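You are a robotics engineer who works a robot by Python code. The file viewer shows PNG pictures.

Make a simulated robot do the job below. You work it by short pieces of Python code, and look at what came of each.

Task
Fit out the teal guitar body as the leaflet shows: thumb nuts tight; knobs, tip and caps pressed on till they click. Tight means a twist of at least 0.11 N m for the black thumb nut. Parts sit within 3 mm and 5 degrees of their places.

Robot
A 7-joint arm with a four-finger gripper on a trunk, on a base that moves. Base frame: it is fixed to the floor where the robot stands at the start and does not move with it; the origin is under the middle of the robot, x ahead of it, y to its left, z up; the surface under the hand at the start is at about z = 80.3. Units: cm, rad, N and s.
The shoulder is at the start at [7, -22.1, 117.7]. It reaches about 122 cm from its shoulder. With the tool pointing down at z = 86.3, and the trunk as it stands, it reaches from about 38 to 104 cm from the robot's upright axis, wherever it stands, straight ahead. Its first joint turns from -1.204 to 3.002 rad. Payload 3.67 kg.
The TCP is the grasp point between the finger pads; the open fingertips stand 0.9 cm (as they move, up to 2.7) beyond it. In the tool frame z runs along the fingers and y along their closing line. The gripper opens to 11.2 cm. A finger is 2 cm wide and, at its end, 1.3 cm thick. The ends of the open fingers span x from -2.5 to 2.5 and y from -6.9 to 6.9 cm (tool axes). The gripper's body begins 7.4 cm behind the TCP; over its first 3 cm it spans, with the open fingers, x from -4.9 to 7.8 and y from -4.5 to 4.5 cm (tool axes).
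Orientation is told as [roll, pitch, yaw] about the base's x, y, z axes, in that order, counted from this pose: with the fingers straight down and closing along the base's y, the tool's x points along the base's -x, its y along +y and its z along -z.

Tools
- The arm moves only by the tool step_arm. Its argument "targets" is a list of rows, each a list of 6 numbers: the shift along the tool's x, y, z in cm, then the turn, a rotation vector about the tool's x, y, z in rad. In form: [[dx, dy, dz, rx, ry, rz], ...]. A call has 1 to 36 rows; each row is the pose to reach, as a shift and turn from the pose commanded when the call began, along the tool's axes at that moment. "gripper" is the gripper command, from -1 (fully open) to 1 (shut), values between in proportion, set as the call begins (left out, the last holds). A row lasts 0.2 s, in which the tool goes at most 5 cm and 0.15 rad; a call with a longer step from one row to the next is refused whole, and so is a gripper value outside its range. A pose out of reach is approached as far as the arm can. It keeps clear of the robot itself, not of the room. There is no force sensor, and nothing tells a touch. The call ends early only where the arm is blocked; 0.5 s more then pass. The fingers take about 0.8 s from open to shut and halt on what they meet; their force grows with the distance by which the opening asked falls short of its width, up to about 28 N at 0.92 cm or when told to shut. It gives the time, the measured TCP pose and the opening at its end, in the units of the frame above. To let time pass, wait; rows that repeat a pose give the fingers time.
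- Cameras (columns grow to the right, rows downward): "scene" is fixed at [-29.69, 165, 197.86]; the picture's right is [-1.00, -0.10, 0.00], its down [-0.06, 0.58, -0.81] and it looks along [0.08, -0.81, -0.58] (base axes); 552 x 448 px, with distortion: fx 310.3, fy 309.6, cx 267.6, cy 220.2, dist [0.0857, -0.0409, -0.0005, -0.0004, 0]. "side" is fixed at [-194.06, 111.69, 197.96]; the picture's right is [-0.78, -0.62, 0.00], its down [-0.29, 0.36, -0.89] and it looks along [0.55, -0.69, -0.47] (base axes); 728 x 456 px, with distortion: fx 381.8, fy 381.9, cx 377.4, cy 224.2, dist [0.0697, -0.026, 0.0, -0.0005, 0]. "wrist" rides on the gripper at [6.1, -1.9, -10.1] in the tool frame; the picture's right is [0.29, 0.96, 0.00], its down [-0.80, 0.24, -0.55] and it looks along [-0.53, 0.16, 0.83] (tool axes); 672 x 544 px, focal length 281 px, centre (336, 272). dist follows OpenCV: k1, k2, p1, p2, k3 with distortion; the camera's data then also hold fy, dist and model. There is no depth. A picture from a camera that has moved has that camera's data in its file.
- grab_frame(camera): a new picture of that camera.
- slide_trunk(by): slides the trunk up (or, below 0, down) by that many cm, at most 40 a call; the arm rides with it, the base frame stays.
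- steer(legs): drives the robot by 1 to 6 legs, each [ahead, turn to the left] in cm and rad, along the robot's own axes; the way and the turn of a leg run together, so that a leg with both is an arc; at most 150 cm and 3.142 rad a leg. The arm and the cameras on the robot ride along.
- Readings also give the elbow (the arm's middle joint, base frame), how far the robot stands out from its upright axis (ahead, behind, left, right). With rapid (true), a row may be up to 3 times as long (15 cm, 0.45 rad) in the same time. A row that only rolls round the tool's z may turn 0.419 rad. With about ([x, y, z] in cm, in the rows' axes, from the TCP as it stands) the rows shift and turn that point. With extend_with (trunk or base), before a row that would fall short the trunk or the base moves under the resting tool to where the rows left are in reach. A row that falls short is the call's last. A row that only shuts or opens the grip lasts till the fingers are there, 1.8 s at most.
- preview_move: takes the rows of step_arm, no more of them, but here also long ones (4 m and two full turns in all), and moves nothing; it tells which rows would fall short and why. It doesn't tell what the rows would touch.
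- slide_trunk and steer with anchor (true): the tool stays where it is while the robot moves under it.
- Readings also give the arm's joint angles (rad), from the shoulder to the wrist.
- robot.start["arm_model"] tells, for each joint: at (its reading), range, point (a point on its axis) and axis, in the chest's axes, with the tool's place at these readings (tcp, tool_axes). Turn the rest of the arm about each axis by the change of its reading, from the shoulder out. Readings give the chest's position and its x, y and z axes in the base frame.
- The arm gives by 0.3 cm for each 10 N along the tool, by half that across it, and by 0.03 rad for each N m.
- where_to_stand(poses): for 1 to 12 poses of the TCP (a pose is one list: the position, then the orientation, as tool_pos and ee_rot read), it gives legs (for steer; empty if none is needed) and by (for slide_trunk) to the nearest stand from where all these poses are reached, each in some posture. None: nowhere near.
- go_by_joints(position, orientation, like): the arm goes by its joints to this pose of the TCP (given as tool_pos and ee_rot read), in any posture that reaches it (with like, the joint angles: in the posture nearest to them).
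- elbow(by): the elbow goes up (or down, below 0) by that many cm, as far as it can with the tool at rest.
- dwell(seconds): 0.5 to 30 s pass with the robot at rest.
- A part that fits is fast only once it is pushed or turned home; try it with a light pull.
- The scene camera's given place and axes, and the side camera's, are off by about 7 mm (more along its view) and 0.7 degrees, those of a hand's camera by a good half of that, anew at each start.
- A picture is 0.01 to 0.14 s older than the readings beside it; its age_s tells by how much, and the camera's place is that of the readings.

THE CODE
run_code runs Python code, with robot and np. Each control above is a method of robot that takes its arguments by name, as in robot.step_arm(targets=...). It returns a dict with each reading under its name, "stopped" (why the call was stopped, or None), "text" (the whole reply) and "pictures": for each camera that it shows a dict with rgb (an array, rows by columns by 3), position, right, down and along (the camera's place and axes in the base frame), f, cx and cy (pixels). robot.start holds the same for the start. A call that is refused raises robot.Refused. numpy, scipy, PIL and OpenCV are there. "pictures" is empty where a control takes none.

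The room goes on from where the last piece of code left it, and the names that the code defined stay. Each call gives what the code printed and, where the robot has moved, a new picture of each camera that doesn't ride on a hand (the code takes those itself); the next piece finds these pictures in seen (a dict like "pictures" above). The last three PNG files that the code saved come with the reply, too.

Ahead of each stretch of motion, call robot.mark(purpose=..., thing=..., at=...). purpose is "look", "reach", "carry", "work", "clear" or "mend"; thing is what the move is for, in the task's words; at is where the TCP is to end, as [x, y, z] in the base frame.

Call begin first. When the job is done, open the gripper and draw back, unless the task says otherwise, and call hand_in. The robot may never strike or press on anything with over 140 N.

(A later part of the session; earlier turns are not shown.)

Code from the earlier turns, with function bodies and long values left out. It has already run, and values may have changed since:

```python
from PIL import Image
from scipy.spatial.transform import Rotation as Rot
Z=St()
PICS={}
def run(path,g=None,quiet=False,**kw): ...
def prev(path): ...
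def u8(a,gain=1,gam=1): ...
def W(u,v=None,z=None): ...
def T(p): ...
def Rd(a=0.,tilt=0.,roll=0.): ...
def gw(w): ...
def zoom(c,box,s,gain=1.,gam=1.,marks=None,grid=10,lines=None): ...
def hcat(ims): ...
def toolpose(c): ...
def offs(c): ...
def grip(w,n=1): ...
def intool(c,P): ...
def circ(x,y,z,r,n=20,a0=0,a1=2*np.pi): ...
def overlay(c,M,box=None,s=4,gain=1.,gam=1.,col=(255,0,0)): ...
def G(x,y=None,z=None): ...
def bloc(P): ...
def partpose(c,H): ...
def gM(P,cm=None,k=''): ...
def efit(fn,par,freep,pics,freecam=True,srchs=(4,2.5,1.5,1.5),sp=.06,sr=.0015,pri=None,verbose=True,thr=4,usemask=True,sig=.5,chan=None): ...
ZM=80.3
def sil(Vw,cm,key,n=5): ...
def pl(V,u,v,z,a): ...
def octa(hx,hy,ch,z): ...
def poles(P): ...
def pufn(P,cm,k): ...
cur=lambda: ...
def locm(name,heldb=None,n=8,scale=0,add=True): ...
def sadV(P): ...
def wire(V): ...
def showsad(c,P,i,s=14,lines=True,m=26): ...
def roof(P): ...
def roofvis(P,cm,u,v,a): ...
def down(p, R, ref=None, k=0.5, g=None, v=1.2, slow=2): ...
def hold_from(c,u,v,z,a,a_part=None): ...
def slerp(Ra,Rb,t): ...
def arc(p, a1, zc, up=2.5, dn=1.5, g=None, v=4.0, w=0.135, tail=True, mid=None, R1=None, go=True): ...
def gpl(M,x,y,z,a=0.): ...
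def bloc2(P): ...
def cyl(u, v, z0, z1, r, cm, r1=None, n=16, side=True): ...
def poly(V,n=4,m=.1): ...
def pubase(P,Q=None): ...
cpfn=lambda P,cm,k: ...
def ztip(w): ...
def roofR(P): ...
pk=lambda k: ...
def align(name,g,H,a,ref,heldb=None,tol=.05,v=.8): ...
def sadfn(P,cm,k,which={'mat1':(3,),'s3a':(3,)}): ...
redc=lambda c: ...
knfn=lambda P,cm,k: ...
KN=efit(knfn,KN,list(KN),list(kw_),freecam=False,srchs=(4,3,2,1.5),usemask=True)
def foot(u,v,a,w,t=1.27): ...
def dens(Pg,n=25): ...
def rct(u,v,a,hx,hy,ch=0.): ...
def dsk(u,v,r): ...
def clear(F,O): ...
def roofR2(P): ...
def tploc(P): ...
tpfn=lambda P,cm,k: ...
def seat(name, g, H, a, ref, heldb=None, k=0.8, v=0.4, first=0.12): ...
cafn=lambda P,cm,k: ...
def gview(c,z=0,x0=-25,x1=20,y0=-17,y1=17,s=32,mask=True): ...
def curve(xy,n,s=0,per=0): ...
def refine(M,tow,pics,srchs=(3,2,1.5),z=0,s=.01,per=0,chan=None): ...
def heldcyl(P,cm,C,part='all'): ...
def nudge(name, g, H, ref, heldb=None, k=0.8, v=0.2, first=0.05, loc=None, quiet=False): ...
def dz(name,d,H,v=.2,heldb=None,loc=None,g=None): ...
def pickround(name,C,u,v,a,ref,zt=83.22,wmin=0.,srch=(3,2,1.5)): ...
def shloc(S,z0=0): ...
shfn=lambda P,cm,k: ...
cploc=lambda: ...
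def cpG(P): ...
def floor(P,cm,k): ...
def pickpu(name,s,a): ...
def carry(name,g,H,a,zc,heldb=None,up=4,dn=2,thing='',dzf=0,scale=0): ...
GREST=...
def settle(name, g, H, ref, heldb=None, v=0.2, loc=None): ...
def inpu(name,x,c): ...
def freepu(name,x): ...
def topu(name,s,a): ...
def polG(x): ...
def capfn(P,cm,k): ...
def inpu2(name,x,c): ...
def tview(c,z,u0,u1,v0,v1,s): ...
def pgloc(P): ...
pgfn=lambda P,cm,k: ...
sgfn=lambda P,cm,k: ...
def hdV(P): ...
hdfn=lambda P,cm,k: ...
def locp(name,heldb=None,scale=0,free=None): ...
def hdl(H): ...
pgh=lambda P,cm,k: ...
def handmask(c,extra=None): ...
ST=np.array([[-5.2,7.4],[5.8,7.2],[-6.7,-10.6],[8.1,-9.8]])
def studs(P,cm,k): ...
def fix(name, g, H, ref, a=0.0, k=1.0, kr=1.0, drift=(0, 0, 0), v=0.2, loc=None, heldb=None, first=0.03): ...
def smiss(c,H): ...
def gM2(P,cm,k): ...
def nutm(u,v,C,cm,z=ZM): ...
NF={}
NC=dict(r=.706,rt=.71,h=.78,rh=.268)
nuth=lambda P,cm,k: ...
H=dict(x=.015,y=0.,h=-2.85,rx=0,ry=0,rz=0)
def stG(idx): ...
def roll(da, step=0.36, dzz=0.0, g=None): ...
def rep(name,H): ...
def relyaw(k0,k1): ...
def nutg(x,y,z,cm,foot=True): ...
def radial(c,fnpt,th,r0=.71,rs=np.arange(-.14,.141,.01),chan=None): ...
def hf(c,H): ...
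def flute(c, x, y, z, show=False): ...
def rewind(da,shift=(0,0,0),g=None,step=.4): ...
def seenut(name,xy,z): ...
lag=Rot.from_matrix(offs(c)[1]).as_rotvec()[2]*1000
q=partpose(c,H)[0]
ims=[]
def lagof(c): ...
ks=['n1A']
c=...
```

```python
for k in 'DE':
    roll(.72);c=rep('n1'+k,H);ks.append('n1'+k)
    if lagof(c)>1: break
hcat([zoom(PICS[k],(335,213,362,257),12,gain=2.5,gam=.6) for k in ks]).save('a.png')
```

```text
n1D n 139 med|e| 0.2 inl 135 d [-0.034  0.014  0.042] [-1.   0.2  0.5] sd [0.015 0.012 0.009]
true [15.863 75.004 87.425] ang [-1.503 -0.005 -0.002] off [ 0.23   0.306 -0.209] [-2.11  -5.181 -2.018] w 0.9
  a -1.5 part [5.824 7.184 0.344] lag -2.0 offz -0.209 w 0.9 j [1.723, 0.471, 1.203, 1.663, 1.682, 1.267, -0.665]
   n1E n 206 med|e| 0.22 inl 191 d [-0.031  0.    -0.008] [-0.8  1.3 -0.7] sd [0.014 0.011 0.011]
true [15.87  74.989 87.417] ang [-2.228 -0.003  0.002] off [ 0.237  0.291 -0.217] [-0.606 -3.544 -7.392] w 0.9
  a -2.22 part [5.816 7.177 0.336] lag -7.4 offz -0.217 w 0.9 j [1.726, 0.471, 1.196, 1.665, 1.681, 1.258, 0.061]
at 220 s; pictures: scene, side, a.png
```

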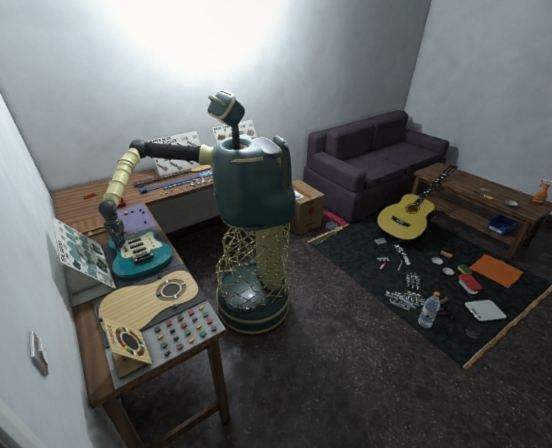

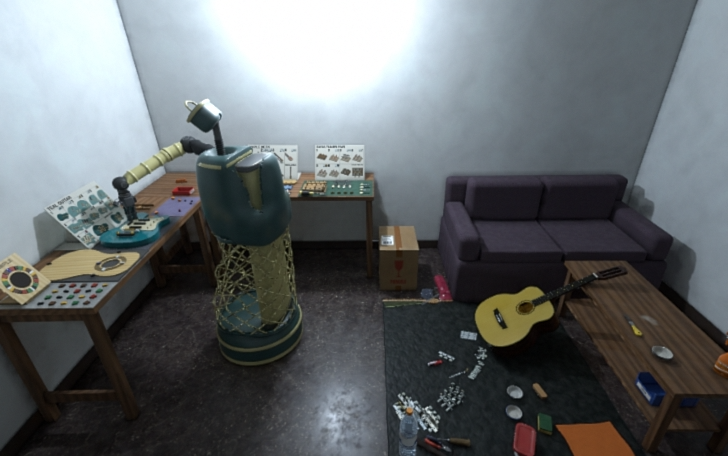

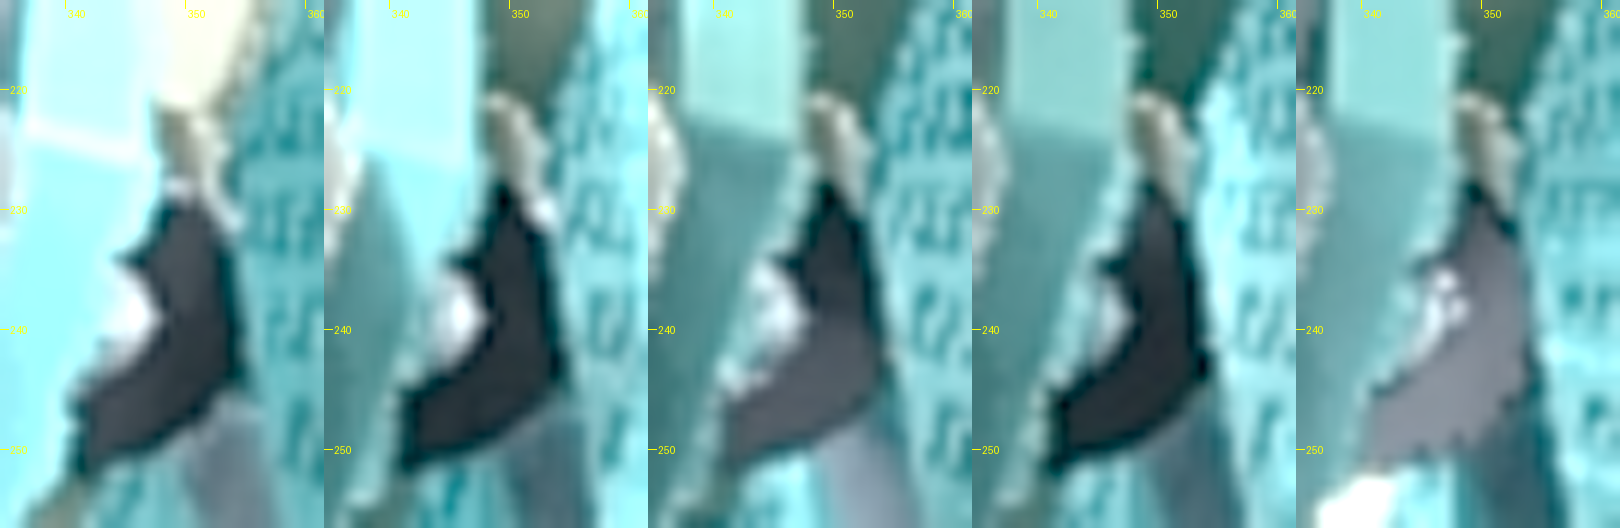

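```python
FL=2*np.pi/16
roll(1.5*FL);c=rep('n1F',H);ks.append('n1F')
hcat([zoom(PICS[k],(338,215,360,255),16,gain=2.,gam=.6) for k in ks[-4:]]).save('a.png')
```

```text
n1F n 203 med|e| 0.17 inl 178 d [ 0.019  0.056 -0.044] [-1.5  1.9 -0.3] sd [0.011 0.014 0.011]
true [15.87  74.992 87.406] ang [-2.818 -0.005  0.001] off [ 0.237  0.293 -0.228] [-4.322 -2.576 -7.948] w 0.9
  a -2.81 part [5.809 7.176 0.324] lag -7.9 offz -0.228 w 0.9 j [1.747, 0.461, 1.164, 1.662, 1.705, 1.239, 0.646]
at 221 s; pictures: scene, side, a.png
```

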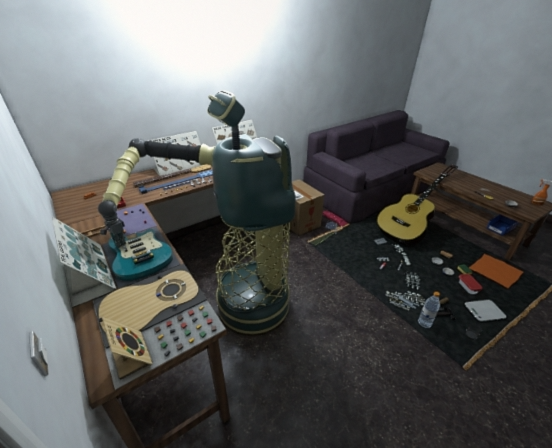

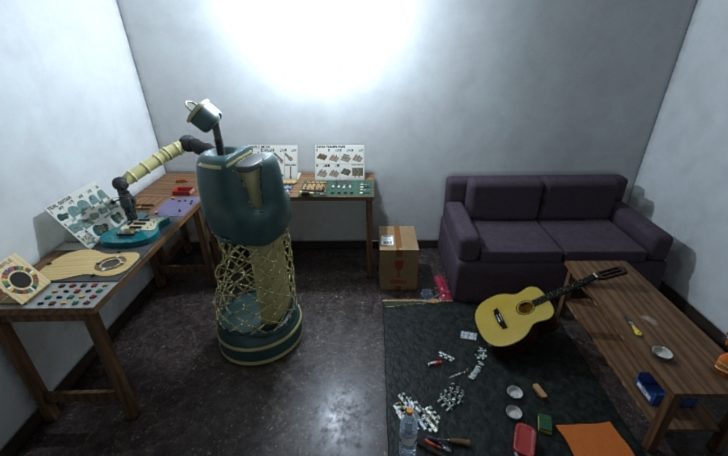

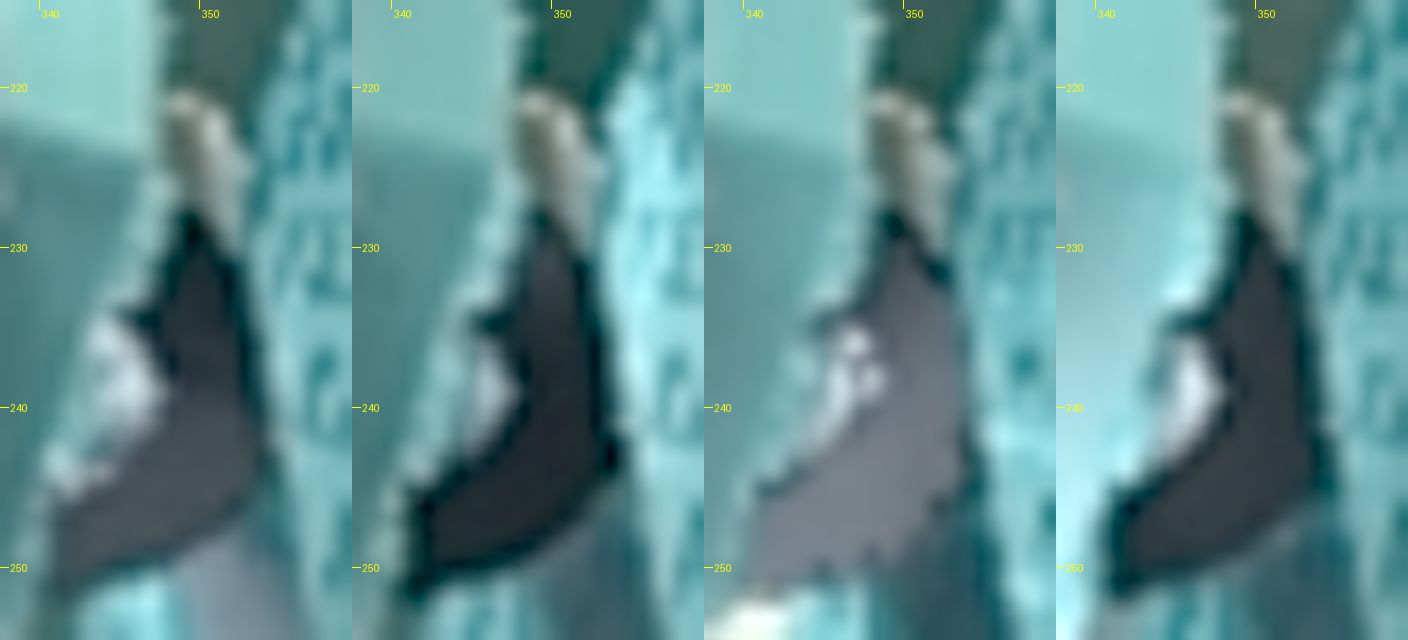

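```python
roll(2.5*FL);c=rep('n1G',H);ks.append('n1G')
hcat([zoom(PICS[k],(338,215,360,255),16,gain=2.,gam=.6) for k in ks[-4:]]).save('a.png')
```

```text
n1G n 73 med|e| 0.24 inl 58 d [0.088 0.067 0.005] [0.5 2.7 0.1] sd [0.015 0.017 0.013]
true [15.834 74.963 87.378] ang [-3.803 -0.001  0.001] off [ 0.201  0.264 -0.256] [ -1.131  -0.609 -11.19 ] w 0.9
  a -3.79 part [5.769 7.17  0.297] lag -11.2 offz -0.256 w 0.9 j [1.785, 0.45, 1.119, 1.665, 1.738, 1.206, 1.627]
at 222 s; pictures: scene, side, a.png
```

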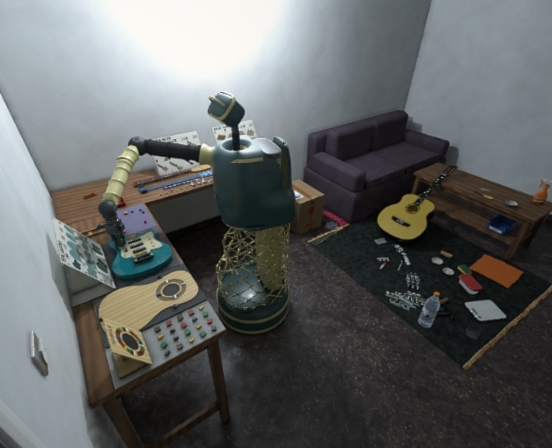

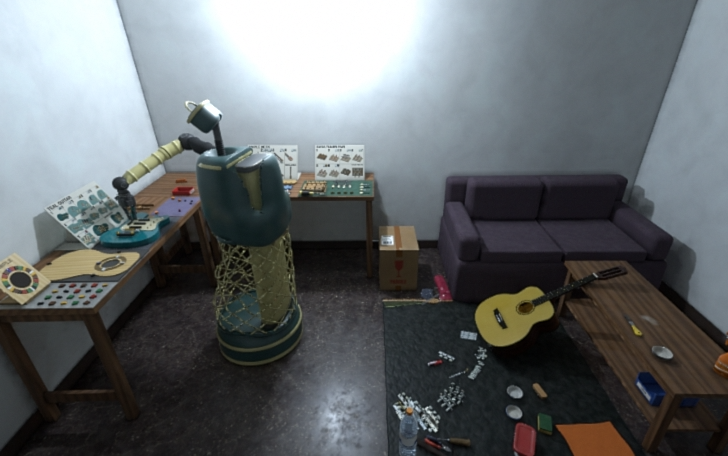

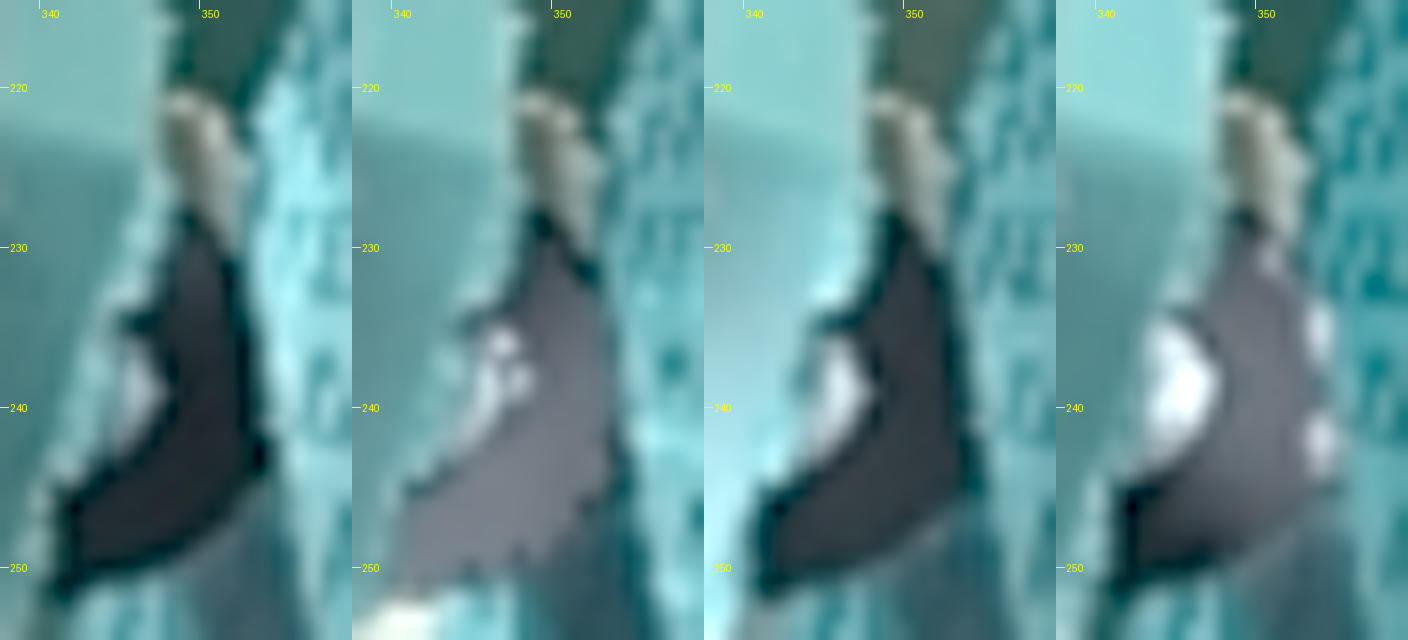

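```python
roll(2.5*FL);c=rep('n1H',H);ks.append('n1H')
hcat([zoom(PICS[k],(338,215,360,255),16,gain=2.,gam=.6) for k in ks[-4:]]).save('a.png')
overlay(c,np.r_[gM(None)],box=(0,0,672,400),s=2).save('b.png')
```

```text
n1H n 112 med|e| 0.25 inl 103 d [0.056 0.073 0.044] [-0.1  0.1 -0.3] sd [0.015 0.02  0.014]
true [15.848 74.992 87.37 ] ang [1.504 0.001 0.004] off [ 0.215  0.294 -0.264] [-4.492 -0.772 -5.569] w 0.94
  a -4.77 part [5.797 7.196 0.288] lag -5.6 offz -0.264 w 0.94 j [1.819, 0.433, 1.07, 1.662, 1.777, 1.171, 2.59]
at 223 s; pictures: scene, side, a.png, b.png
```

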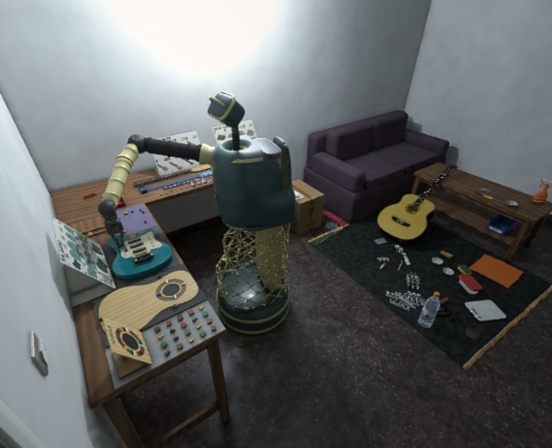

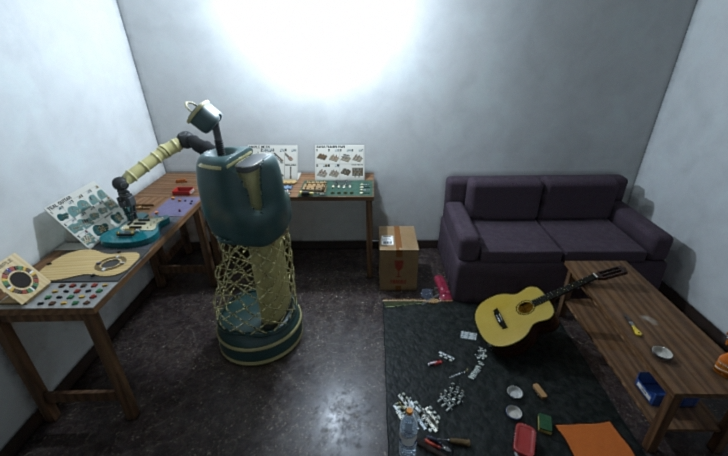

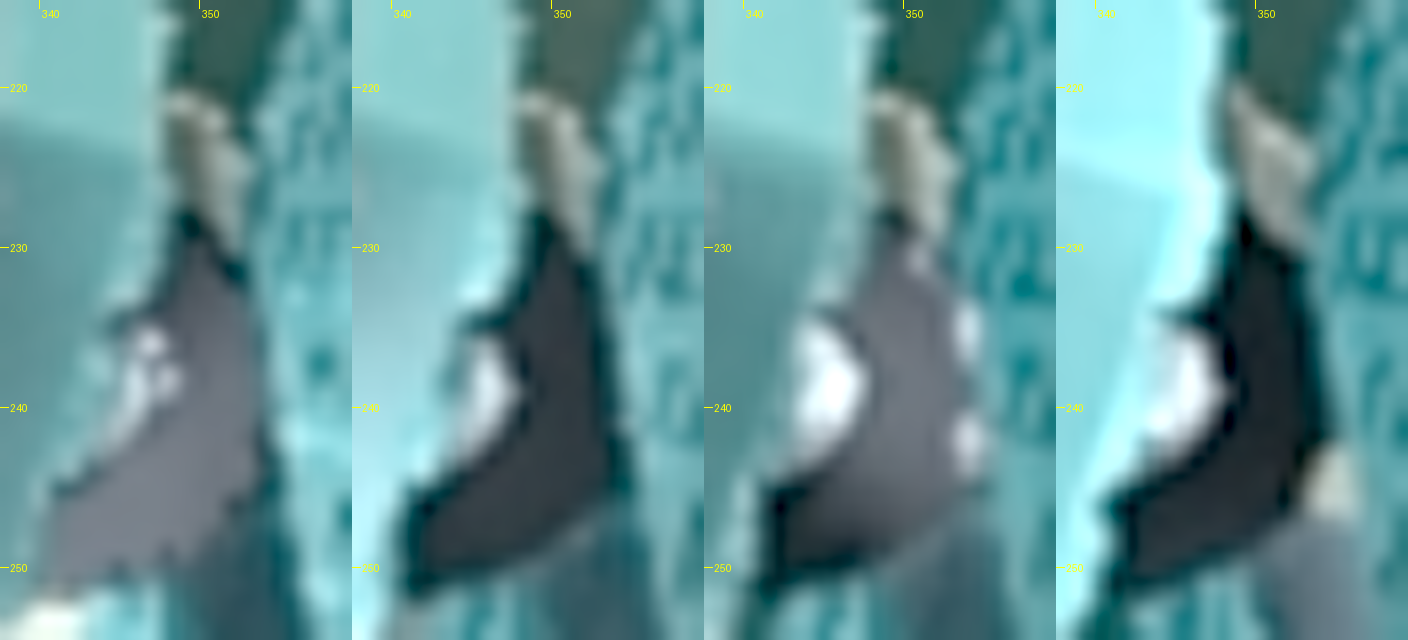

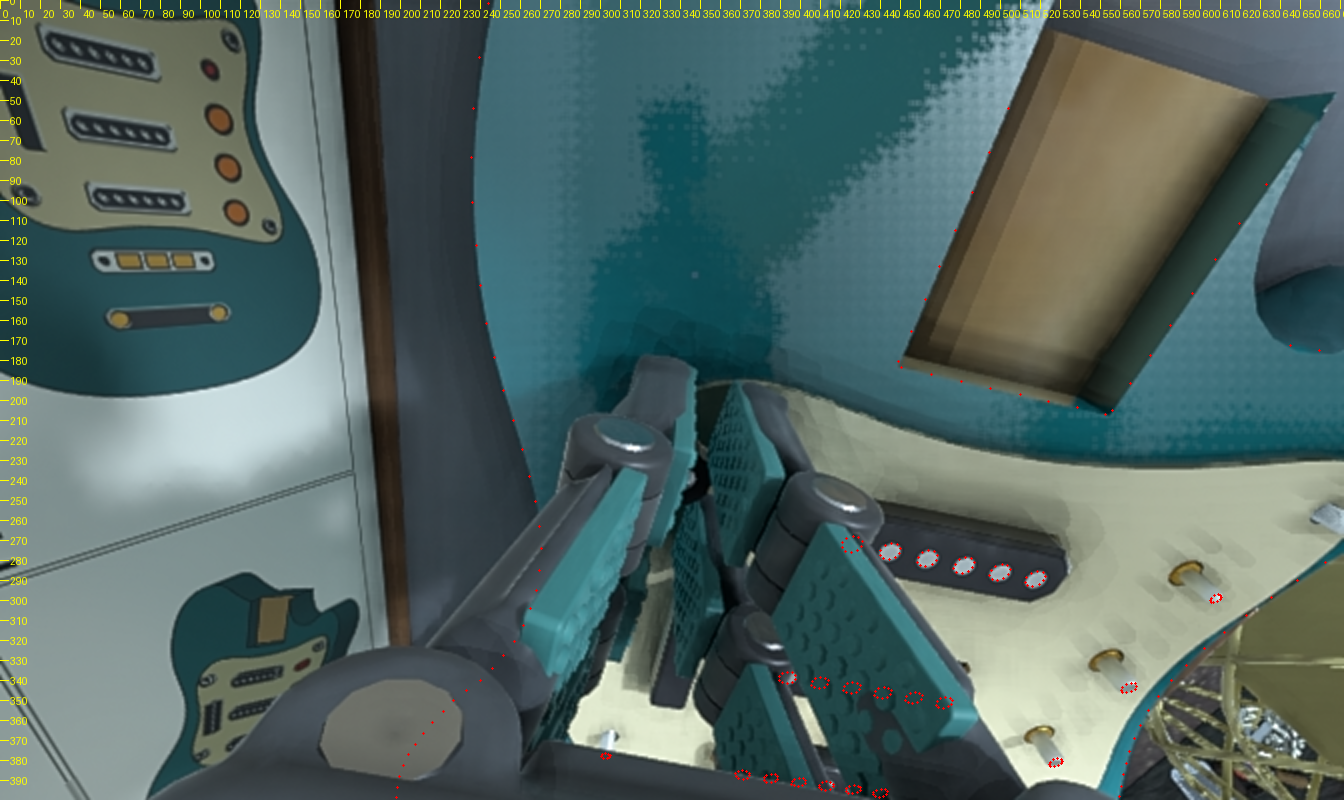

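```python
roll(.5*FL);c=rep('n1I',H);ks.append('n1I')
hcat([zoom(PICS[k],(338,215,360,255),16,gain=2.,gam=.6) for k in ks[-4:]]).save('a.png')
```

```text
n1I n 144 med|e| 0.23 inl 126 d [0.017 0.044 0.078] [-0.2  0.6 -1. ] sd [0.011 0.017 0.012]
true [15.852 74.978 87.382] ang [ 1.312 -0.    -0.003] off [ 0.219  0.28  -0.252] [ 2.582 -0.261 -1.068] w 0.95
  a -4.97 part [5.802 7.202 0.3  ] lag -1.1 offz -0.252 w 0.95 j [1.829, 0.429, 1.054, 1.665, 1.784, 1.154, 2.782]
at 223 s; pictures: scene, side, a.png
```

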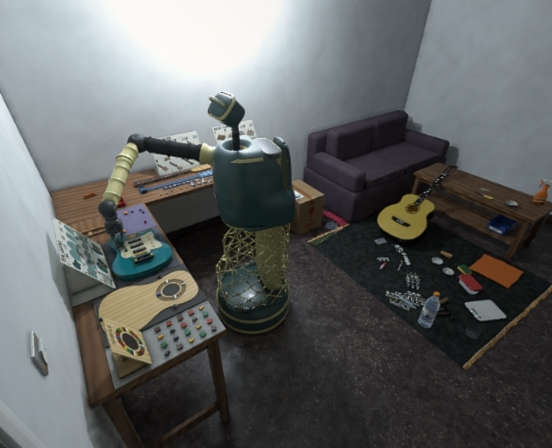

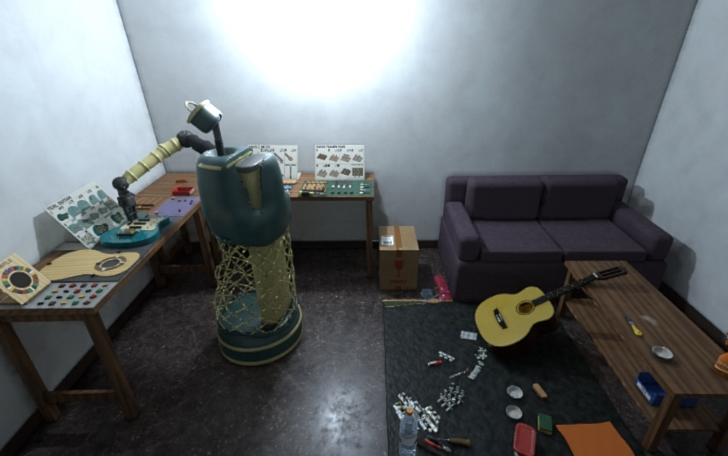

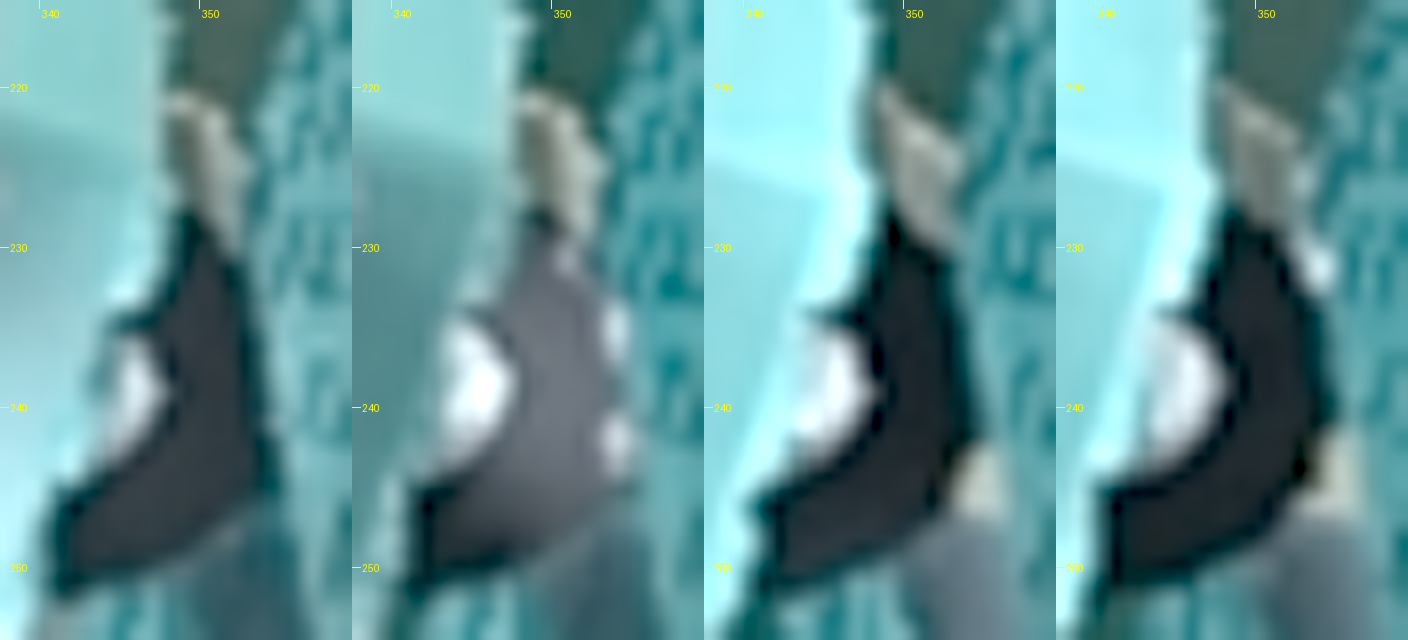

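```python
robot.mark(purpose='clear',thing='thumb nut 1',at=list(map(float,Z.p+[0,0,3])))
grip(1.6);c=rep('n1J',H);print('spring-back',relyaw('n1I','n1J'));seenut('n1J',ST[1],.45);seenut('n1J',ST[1],.3)
# shafts, now that the pickguard is on
SH=[(-5.625,-7.6,.215),(-1.825,-7.6,.215),(1.975,-7.6,.215),(5.545,-7.6,.134)]
def shf(P,cm,k): return gpl(np.concatenate([circ(P[f'x{i}'],P[f'y{i}'],P['h'],SH[i][2],12) for i in range(4)]),0,0,0)
P=dict(h=1.49,**{f'{a}{i}':SH[i][j] for i in range(4) for j,a in enumerate('xy')})
P=efit(shf,P,[k for k in P if k!='h'],['g10','n1h','n1o','n1s','n1E','n1j','n1q','n1I'],freecam=False,srchs=(2,1.5,1.5),pri={k:.1 for k in P})
im,m=gview(c,1.1,4.6,7.0,6,8.4,200,mask=False);Image.fromarray(u8(im,2,.6)).save('a.png')
```

```text
t 224.1 pos [68.58 34.42 87.55] rot [-0.002, 0.0, 1.985] w 1.56 | err [ 0.424  0.082 -0.084] [ 0.001 -0.002 -0.001] stopped None
   n1J n 147 med|e| 0.23 inl 116 d [-0.023 -0.048 -0.056] [-0.1 -0.3 -1.4] sd [0.011 0.018 0.012]
true [15.753 75.067 87.466] ang [ 1.31  -0.001 -0.002] off [ 0.12   0.368 -0.169] [ 2.546  0.595 -3.335] w 1.56
  a -4.97 part [5.702 7.29  0.384] lag -3.3 offz -0.169 w 1.56 j [1.829, 0.429, 1.056, 1.663, 1.785, 1.154, 2.784]
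spring-back (array([-0.099,  0.088,  0.083]), array([-0. ,  0.9, -2.3]))
  nut at 5.908 7.205 flute (19.7, 0.0197, 172)
  nut at 5.832 7.192 flute (19.3, 0.0206, 177)
x0=-5.625(0.100) y0=-7.600(0.100) x1=-1.795(0.014) y1=-7.538(0.011) x2=1.990(0.007) y2=-7.544(0.008) x3=5.570(0.005) y3=-7.545(0.005)
   g10 n 0 med|e| None inl 0
   n1h n 17 med|e| 0.15 inl 17
   n1o n 17 med|e| 0.18 inl 17
   n1s n 12 med|e| 0.16 inl 12
   n1E n 24 med|e| 0.25 inl 22
   n1j n 35 med|e| 0.36 inl 27
   n1q n 33 med|e| 0.24 inl 26
   n1I n 36 med|e| 0.25 inl 32
at 224 s; pictures: scene, side, a.png
```

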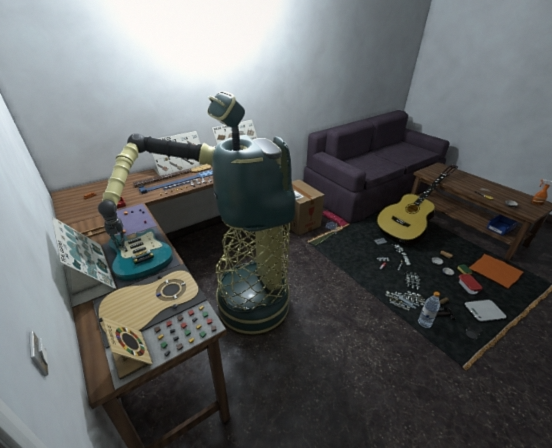

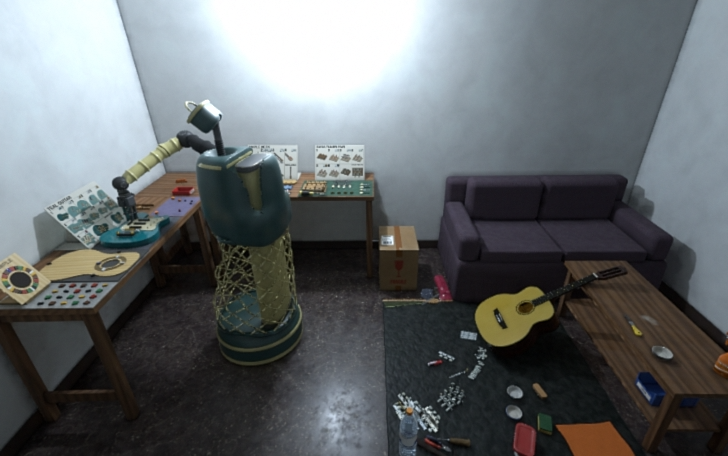

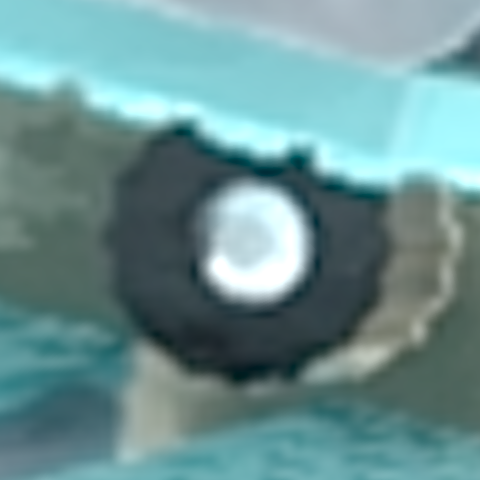

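```python
OBS={'N2':dsk(NF[2]['u'],NF[2]['v'],.73),'N3':dsk(NF[3]['u'],NF[3]['v'],.73),'N4':dsk(NF[4]['u'],NF[4]['v'],.73),**{f'K{i}':dsk(KN[f'u{i}'],KN[f'v{i}'],1.1) for i in(1,2,3)}}
def clr(u,v,a,w,skip): return min(clear(foot(u,v,a,w),O) for k,O in OBS.items() if k not in skip)
u,v=NF[4]['u'],NF[4]['v'];aN=-2.9
print(clr(u,v,aN,2.1,['N4']))
robot.mark(purpose='reach',thing='thumb nut 2',at=list(map(float,W(u,v,83.15))))
path=arc((u-.05,v-.1,84.9),aN,89.6,up=2.4,dn=2,go=False);prev(path);print(len(path))
arc((u-.05,v-.1,84.9),aN,89.6,up=2.4,dn=2)
c=locm('n2a')
overlay(c,nutm(u,v,NC,c),box=(200,100,480,350),s=4).save('a.png')
```

```text
0.9300415970183873
every row is in reach
19
t 228.2 pos [74.23 -5.54 84.66] rot [0.005, 0.001, -2.23] w 1.56 | err [ 0.197 -0.046 -0.24 ] [-0.002 -0.005 -0.003] stopped None
   mat n 376 med 0.09 d [-0.021 -0.038  0.039] [-2.   2.9 -0.7] sd [0.004 0.006 0.001]
true [50.584 54.54  84.672] ang [-2.904 -0.001  0.001] off [ 0.141  0.074 -0.228] [-1.06  -0.805 -3.889] w 1.56
at 228 s; pictures: scene, side, a.png
```

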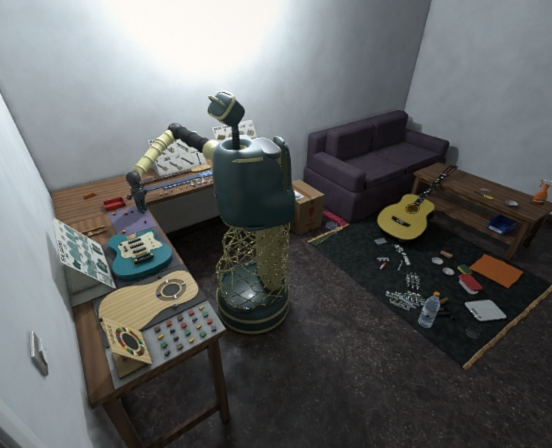

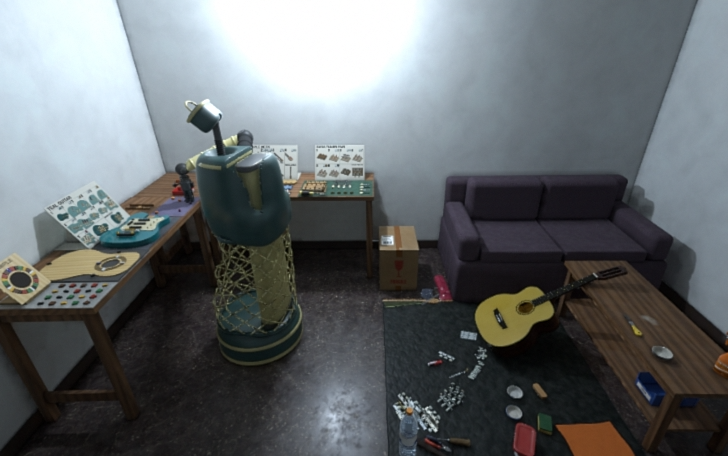

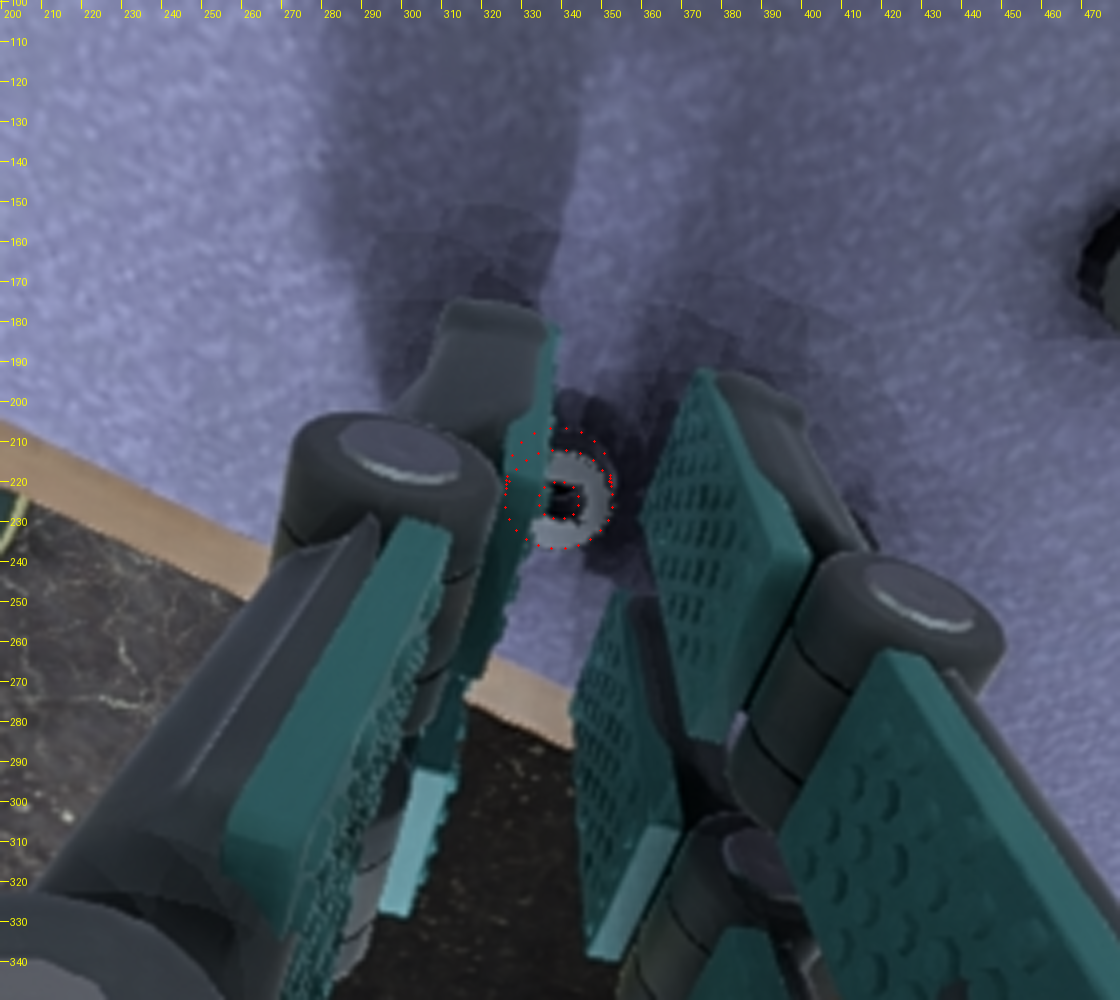

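```python
def picknut(name,u,v,a,ref,zt=83.17,w=2.05):
    down([u,v,zt],Rd(a),PICS[ref],k=.9,v=1.0,g=gw(w))
    c=locm(name+'b');t=intool(c,W(u,v,ZM));print('in tool',t)
    if max(abs(t[0]),abs(t[1]))>.2 or not 2.76<t[2]<3.0: print('CHECK');return c,None
    grip(0.);c=locm(name+'c',add=False)
    H=dict(x=.015,y=0.,h=ZM-toolpose(c)[0][2],rx=0,ry=0,rz=0);print(H);return c,H
c,H=picknut('n2',u,v,aN,'n2a')
if H: overlay(c,nuth(H,c,0),box=(320,205,370,265),s=10,gain=2,gam=.6).save('a.png')
```

```text
t 229.5 pos [74.16 -5.35 83.06] rot [0.003, 0.001, -2.23] w 2.06 | err [ 0.149  0.063 -0.315] [-0.002 -0.003 -0.007] stopped None
   mat n 374 med 0.09 d [0.005 0.046 0.028] [-2.1  2.8 -0.8] sd [0.004 0.005 0.001]
true [50.507 54.666 83.172] ang [-2.904 -0.001 -0.   ] off [ 0.14   0.166 -0.203] [-2.255 -0.797 -7.532] w 2.06
in tool [-0.09  -0.036  2.872]
t 230.1 pos [74.13 -5.35 83.06] rot [0.003, 0.001, -2.23] w 0.94 | err [ 0.119  0.063 -0.315] [-0.002 -0.003 -0.007] stopped None
   mat n 390 med 0.07 d [0.012 0.042 0.029] [-1.9  3.1 -0.7] sd [0.004 0.005 0.001]
true [50.49  54.644 83.175] ang [-2.904 -0.001 -0.001] off [ 0.124  0.144 -0.2  ] [-2.05  -0.03  -7.586] w 0.94
{'x': 0.015, 'y': 0.0, 'h': np.float64(-2.8751331710059986), 'rx': 0, 'ry': 0, 'rz': 0}
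at 230 s; pictures: scene, side, a.png
```

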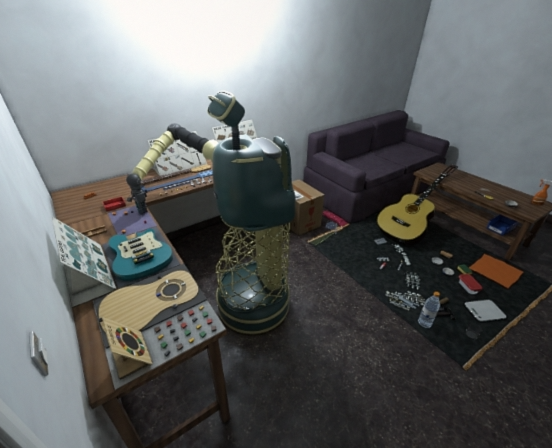

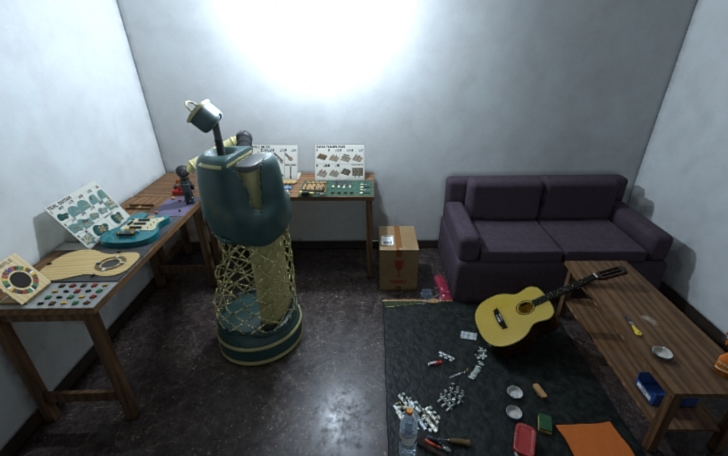

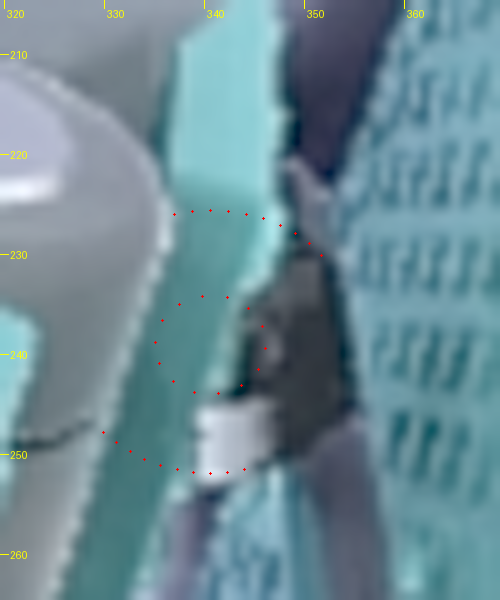

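```python
SHG=np.concatenate([circ(x,-7.56,1.49,r,12) for x,r in((-5.6,.215),(-1.8,.215),(1.99,.215),(5.57,.134))])
print(len(GREST),np.unique(GREST[:,2].round(2)))
GBODY=GREST[GREST[:,2]<1.0]
POL=np.r_[polG(-5),polG(0),polG(5)]
def nutG(i): return circ(*ST[i],1.09,.71,20)
GM=np.r_[GBODY,SHG,POL,stG([2,3]),nutG(1)]
BIAS=np.array([.08,.27,-.27])
g=np.r_[ST[0],1.65]
c=carry('n2d',g,H,-.25,89.8,up=4,dn=1,thing='thumb nut 2',dzf=1.1)
print(Z.last['text'][:300])
overlay(c,np.r_[gM(None),gpl(stG([0]),0,0,0)],box=(0,0,672,400),s=2).save('a.png')
```

```text
208 [0.   1.48]
t 235.3 pos [61.94 42.96 88.63] rot [-0.004, -0.008, 0.426] w 0.94 | err [ 0.458  0.035 -0.397] [-0.    -0.009 -0.006] stopped None
   n2d n 176 med|e| 0.13 inl 173 d [-0.091 -0.024  0.062] [ 0.6 -0.2 -1.1] sd [0.011 0.01  0.007]
true [ 4.913 75.24  88.727] ang [-0.248 -0.01  -0.004] off [ 0.155  0.407 -0.3  ] [ 8.672 -6.117 -6.745] w 0.94
  part [-5.106  7.561  1.62 ] [ 0.009 -0.005 -0.257] miss [ 0.094  0.161 -0.03 ]
time_s: 235.3
tool_pos: [61.94, 42.96, 88.63]
ee_rot: [-0.004, -0.008, 0.426]
width: 0.94
joint angles: [1.744, 0.298, 1.208, 1.611, 1.723, 1.258, -1.81]
elbow: [66.71, -2.92, 125.46]
joints allow a turn about the tool's z of: [5.411, -1.047]
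trunk travel left (down, up): [-62.6, 21.4]
robot x, y, h
at 235 s; pictures: scene, side, a.png
```

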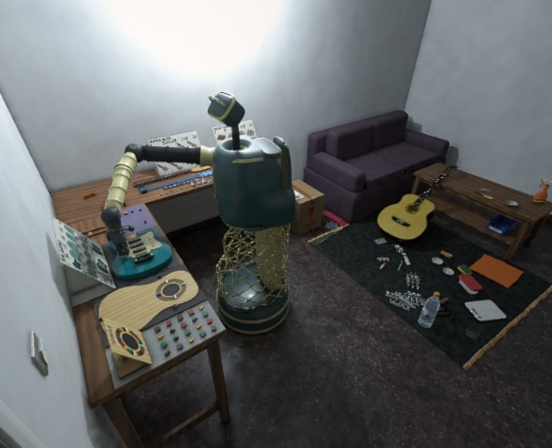

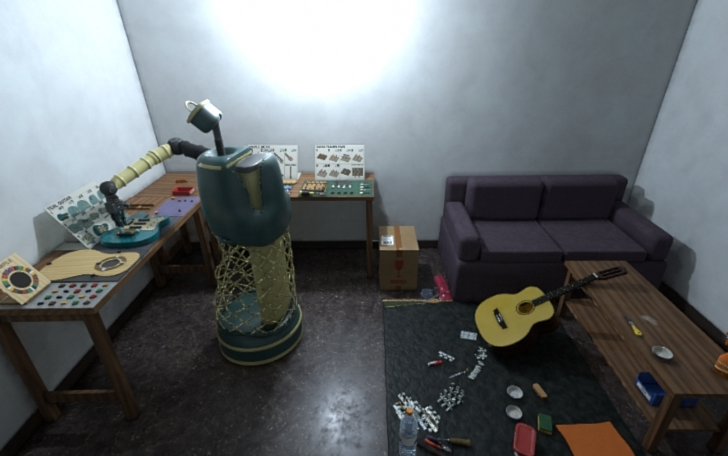

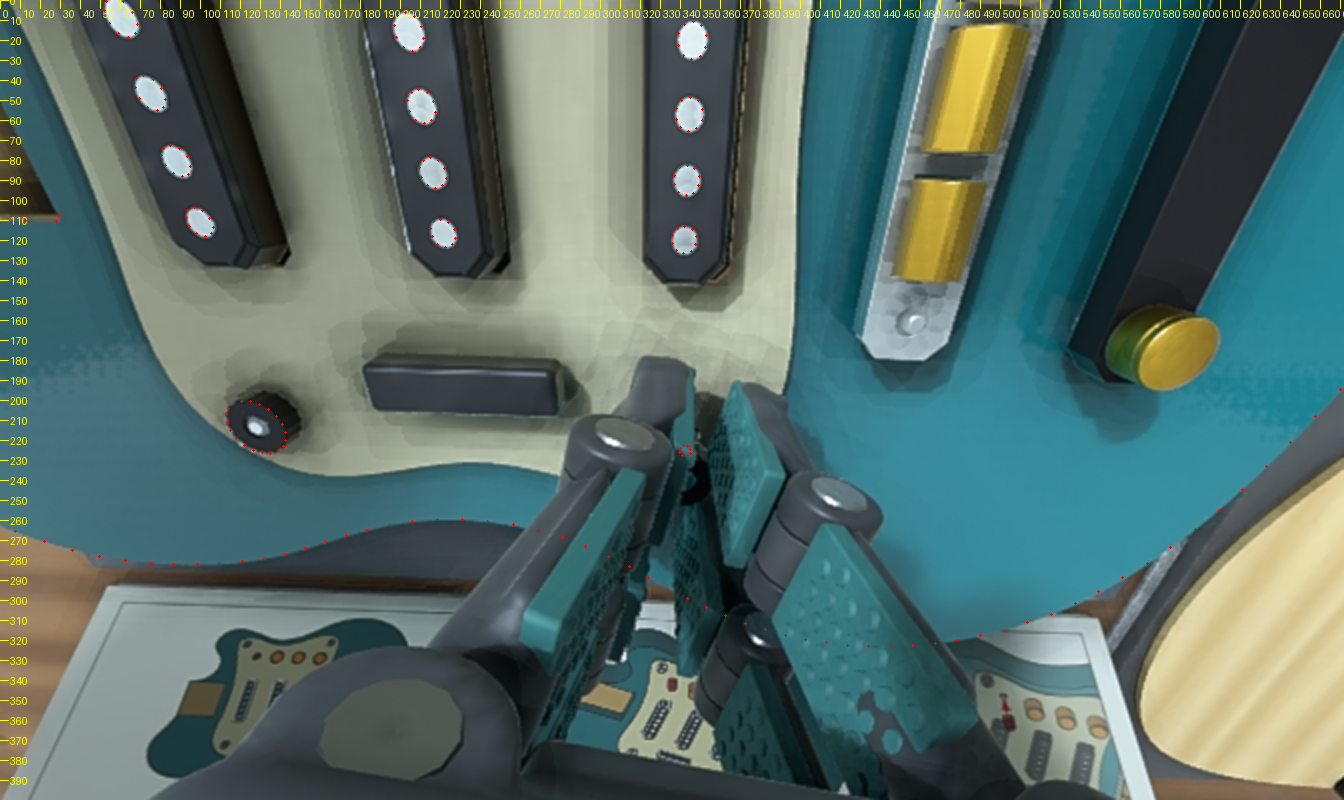

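```python
c=nudge('n2e',np.r_[ST[0],1.33],H,PICS['n2d'],k=.85,v=.2)
q=partpose(c,H)[0]
if np.linalg.norm(q[:2]-ST[0])<.13:
    c=nudge('n2f',np.r_[ST[0],.46],H,PICS['n2e'],k=.7,v=.18,first=.03);print(T(offs(c)[0]))
```

```text
n2e n 179 med|e| 0.13 inl 174 d [-0.016 -0.067  0.012] [-0.1 -1.2 -1.3] sd [0.01  0.009 0.007]
true [ 4.89  75.008 88.494] ang [-0.249 -0.009 -0.004] off [ 0.209  0.313 -0.242] [ 8.276 -5.788 -7.602] w 0.94
  part [-5.133  7.328  1.387] [ 0.009 -0.005 -0.258] miss [ 0.067 -0.072  0.057]
   n2f n 171 med|e| 0.14 inl 166 d [ 0.001 -0.005  0.058] [ 1.  -1.4 -1.6] sd [0.01  0.008 0.006]
true [ 4.865 75.08  87.617] ang [-0.25  -0.007 -0.005] off [ 0.232  0.335 -0.193] [ 5.845 -7.103 -9.213] w 0.94
  part [-5.154  7.393  0.51 ] [ 0.007 -0.006 -0.259] miss [ 0.046 -0.007  0.05 ]
[ 0.232  0.335 -0.193]
at 238 s; pictures: scene, side
```

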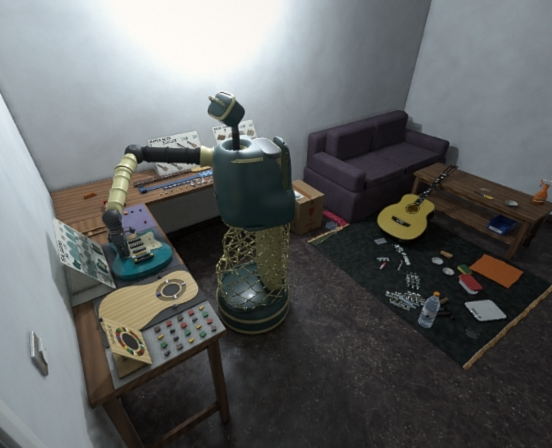

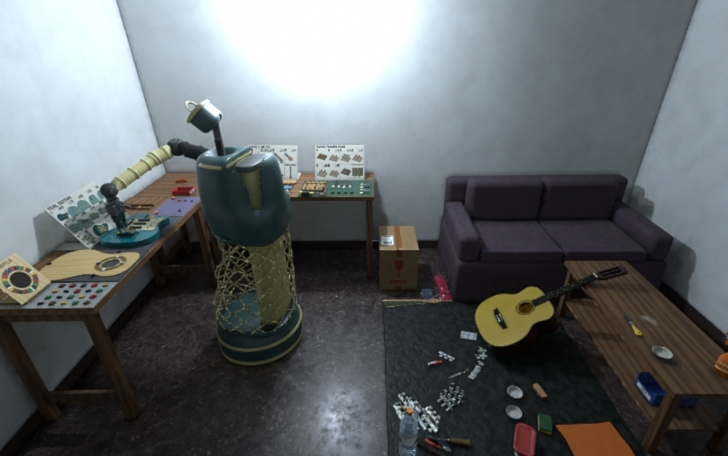

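```python
TURN={}
def stroke(tag,da,dzz=0.,step=.4):
    roll(da,step=step,dzz=dzz);TURN[tag[:2]]=TURN.get(tag[:2],0)+da;c=rep(tag,H);print('   turns',round(TURN[tag[:2]]/2/np.pi,3));return c
def regrip(tag,da,xy,z,w=1.55):
    grip(w);c=rep(tag+'0',H);q=partpose(c,H)[0]
    rewind(da,(.7*(xy[0]-q[0]),.7*(xy[1]-q[1]),z-q[2]));c=rep(tag+'1',H);q=partpose(c,H)[0]
    d=np.r_[xy,z]-q
    if np.abs(d).max()>.1: run([(Z.p+W(.8*d),Z.R)],quiet=True)
    run([(Z.p,Z.R)],g=1.,quiet=True);return rep(tag+'2',H)
robot.mark(purpose='work',thing='thumb nut 2 (tighten)',at=list(map(float,G(*ST[0],.3-H['h']))))
c=stroke('n2g',4.55,dzz=-.12)
hcat([zoom(PICS[k],(338,215,360,255),16,gain=2.,gam=.6) for k in['n2f','n2g']]).save('a.png')
overlay(c,np.r_[gM(None)],box=(0,0,672,400),s=2).save('b.png')
```

```text
n2g n 169 med|e| 0.15 inl 162 d [ 0.007 -0.038  0.046] [ 1.7  1.3 -2.3] sd [0.008 0.015 0.01 ]
true [ 4.87  75.104 87.52 ] ang [ 1.482  0.003 -0.004] off [ 0.237  0.359 -0.169] [  3.951  -2.924 -10.339] w 0.94
  a -4.79 part [-5.173  7.431  0.413] lag -10.3 offz -0.169 w 0.94 j [1.958, 0.159, 0.874, 1.606, 2.007, 0.979, 2.655]
   turns 0.724
at 241 s; pictures: scene, side, a.png, b.png
```

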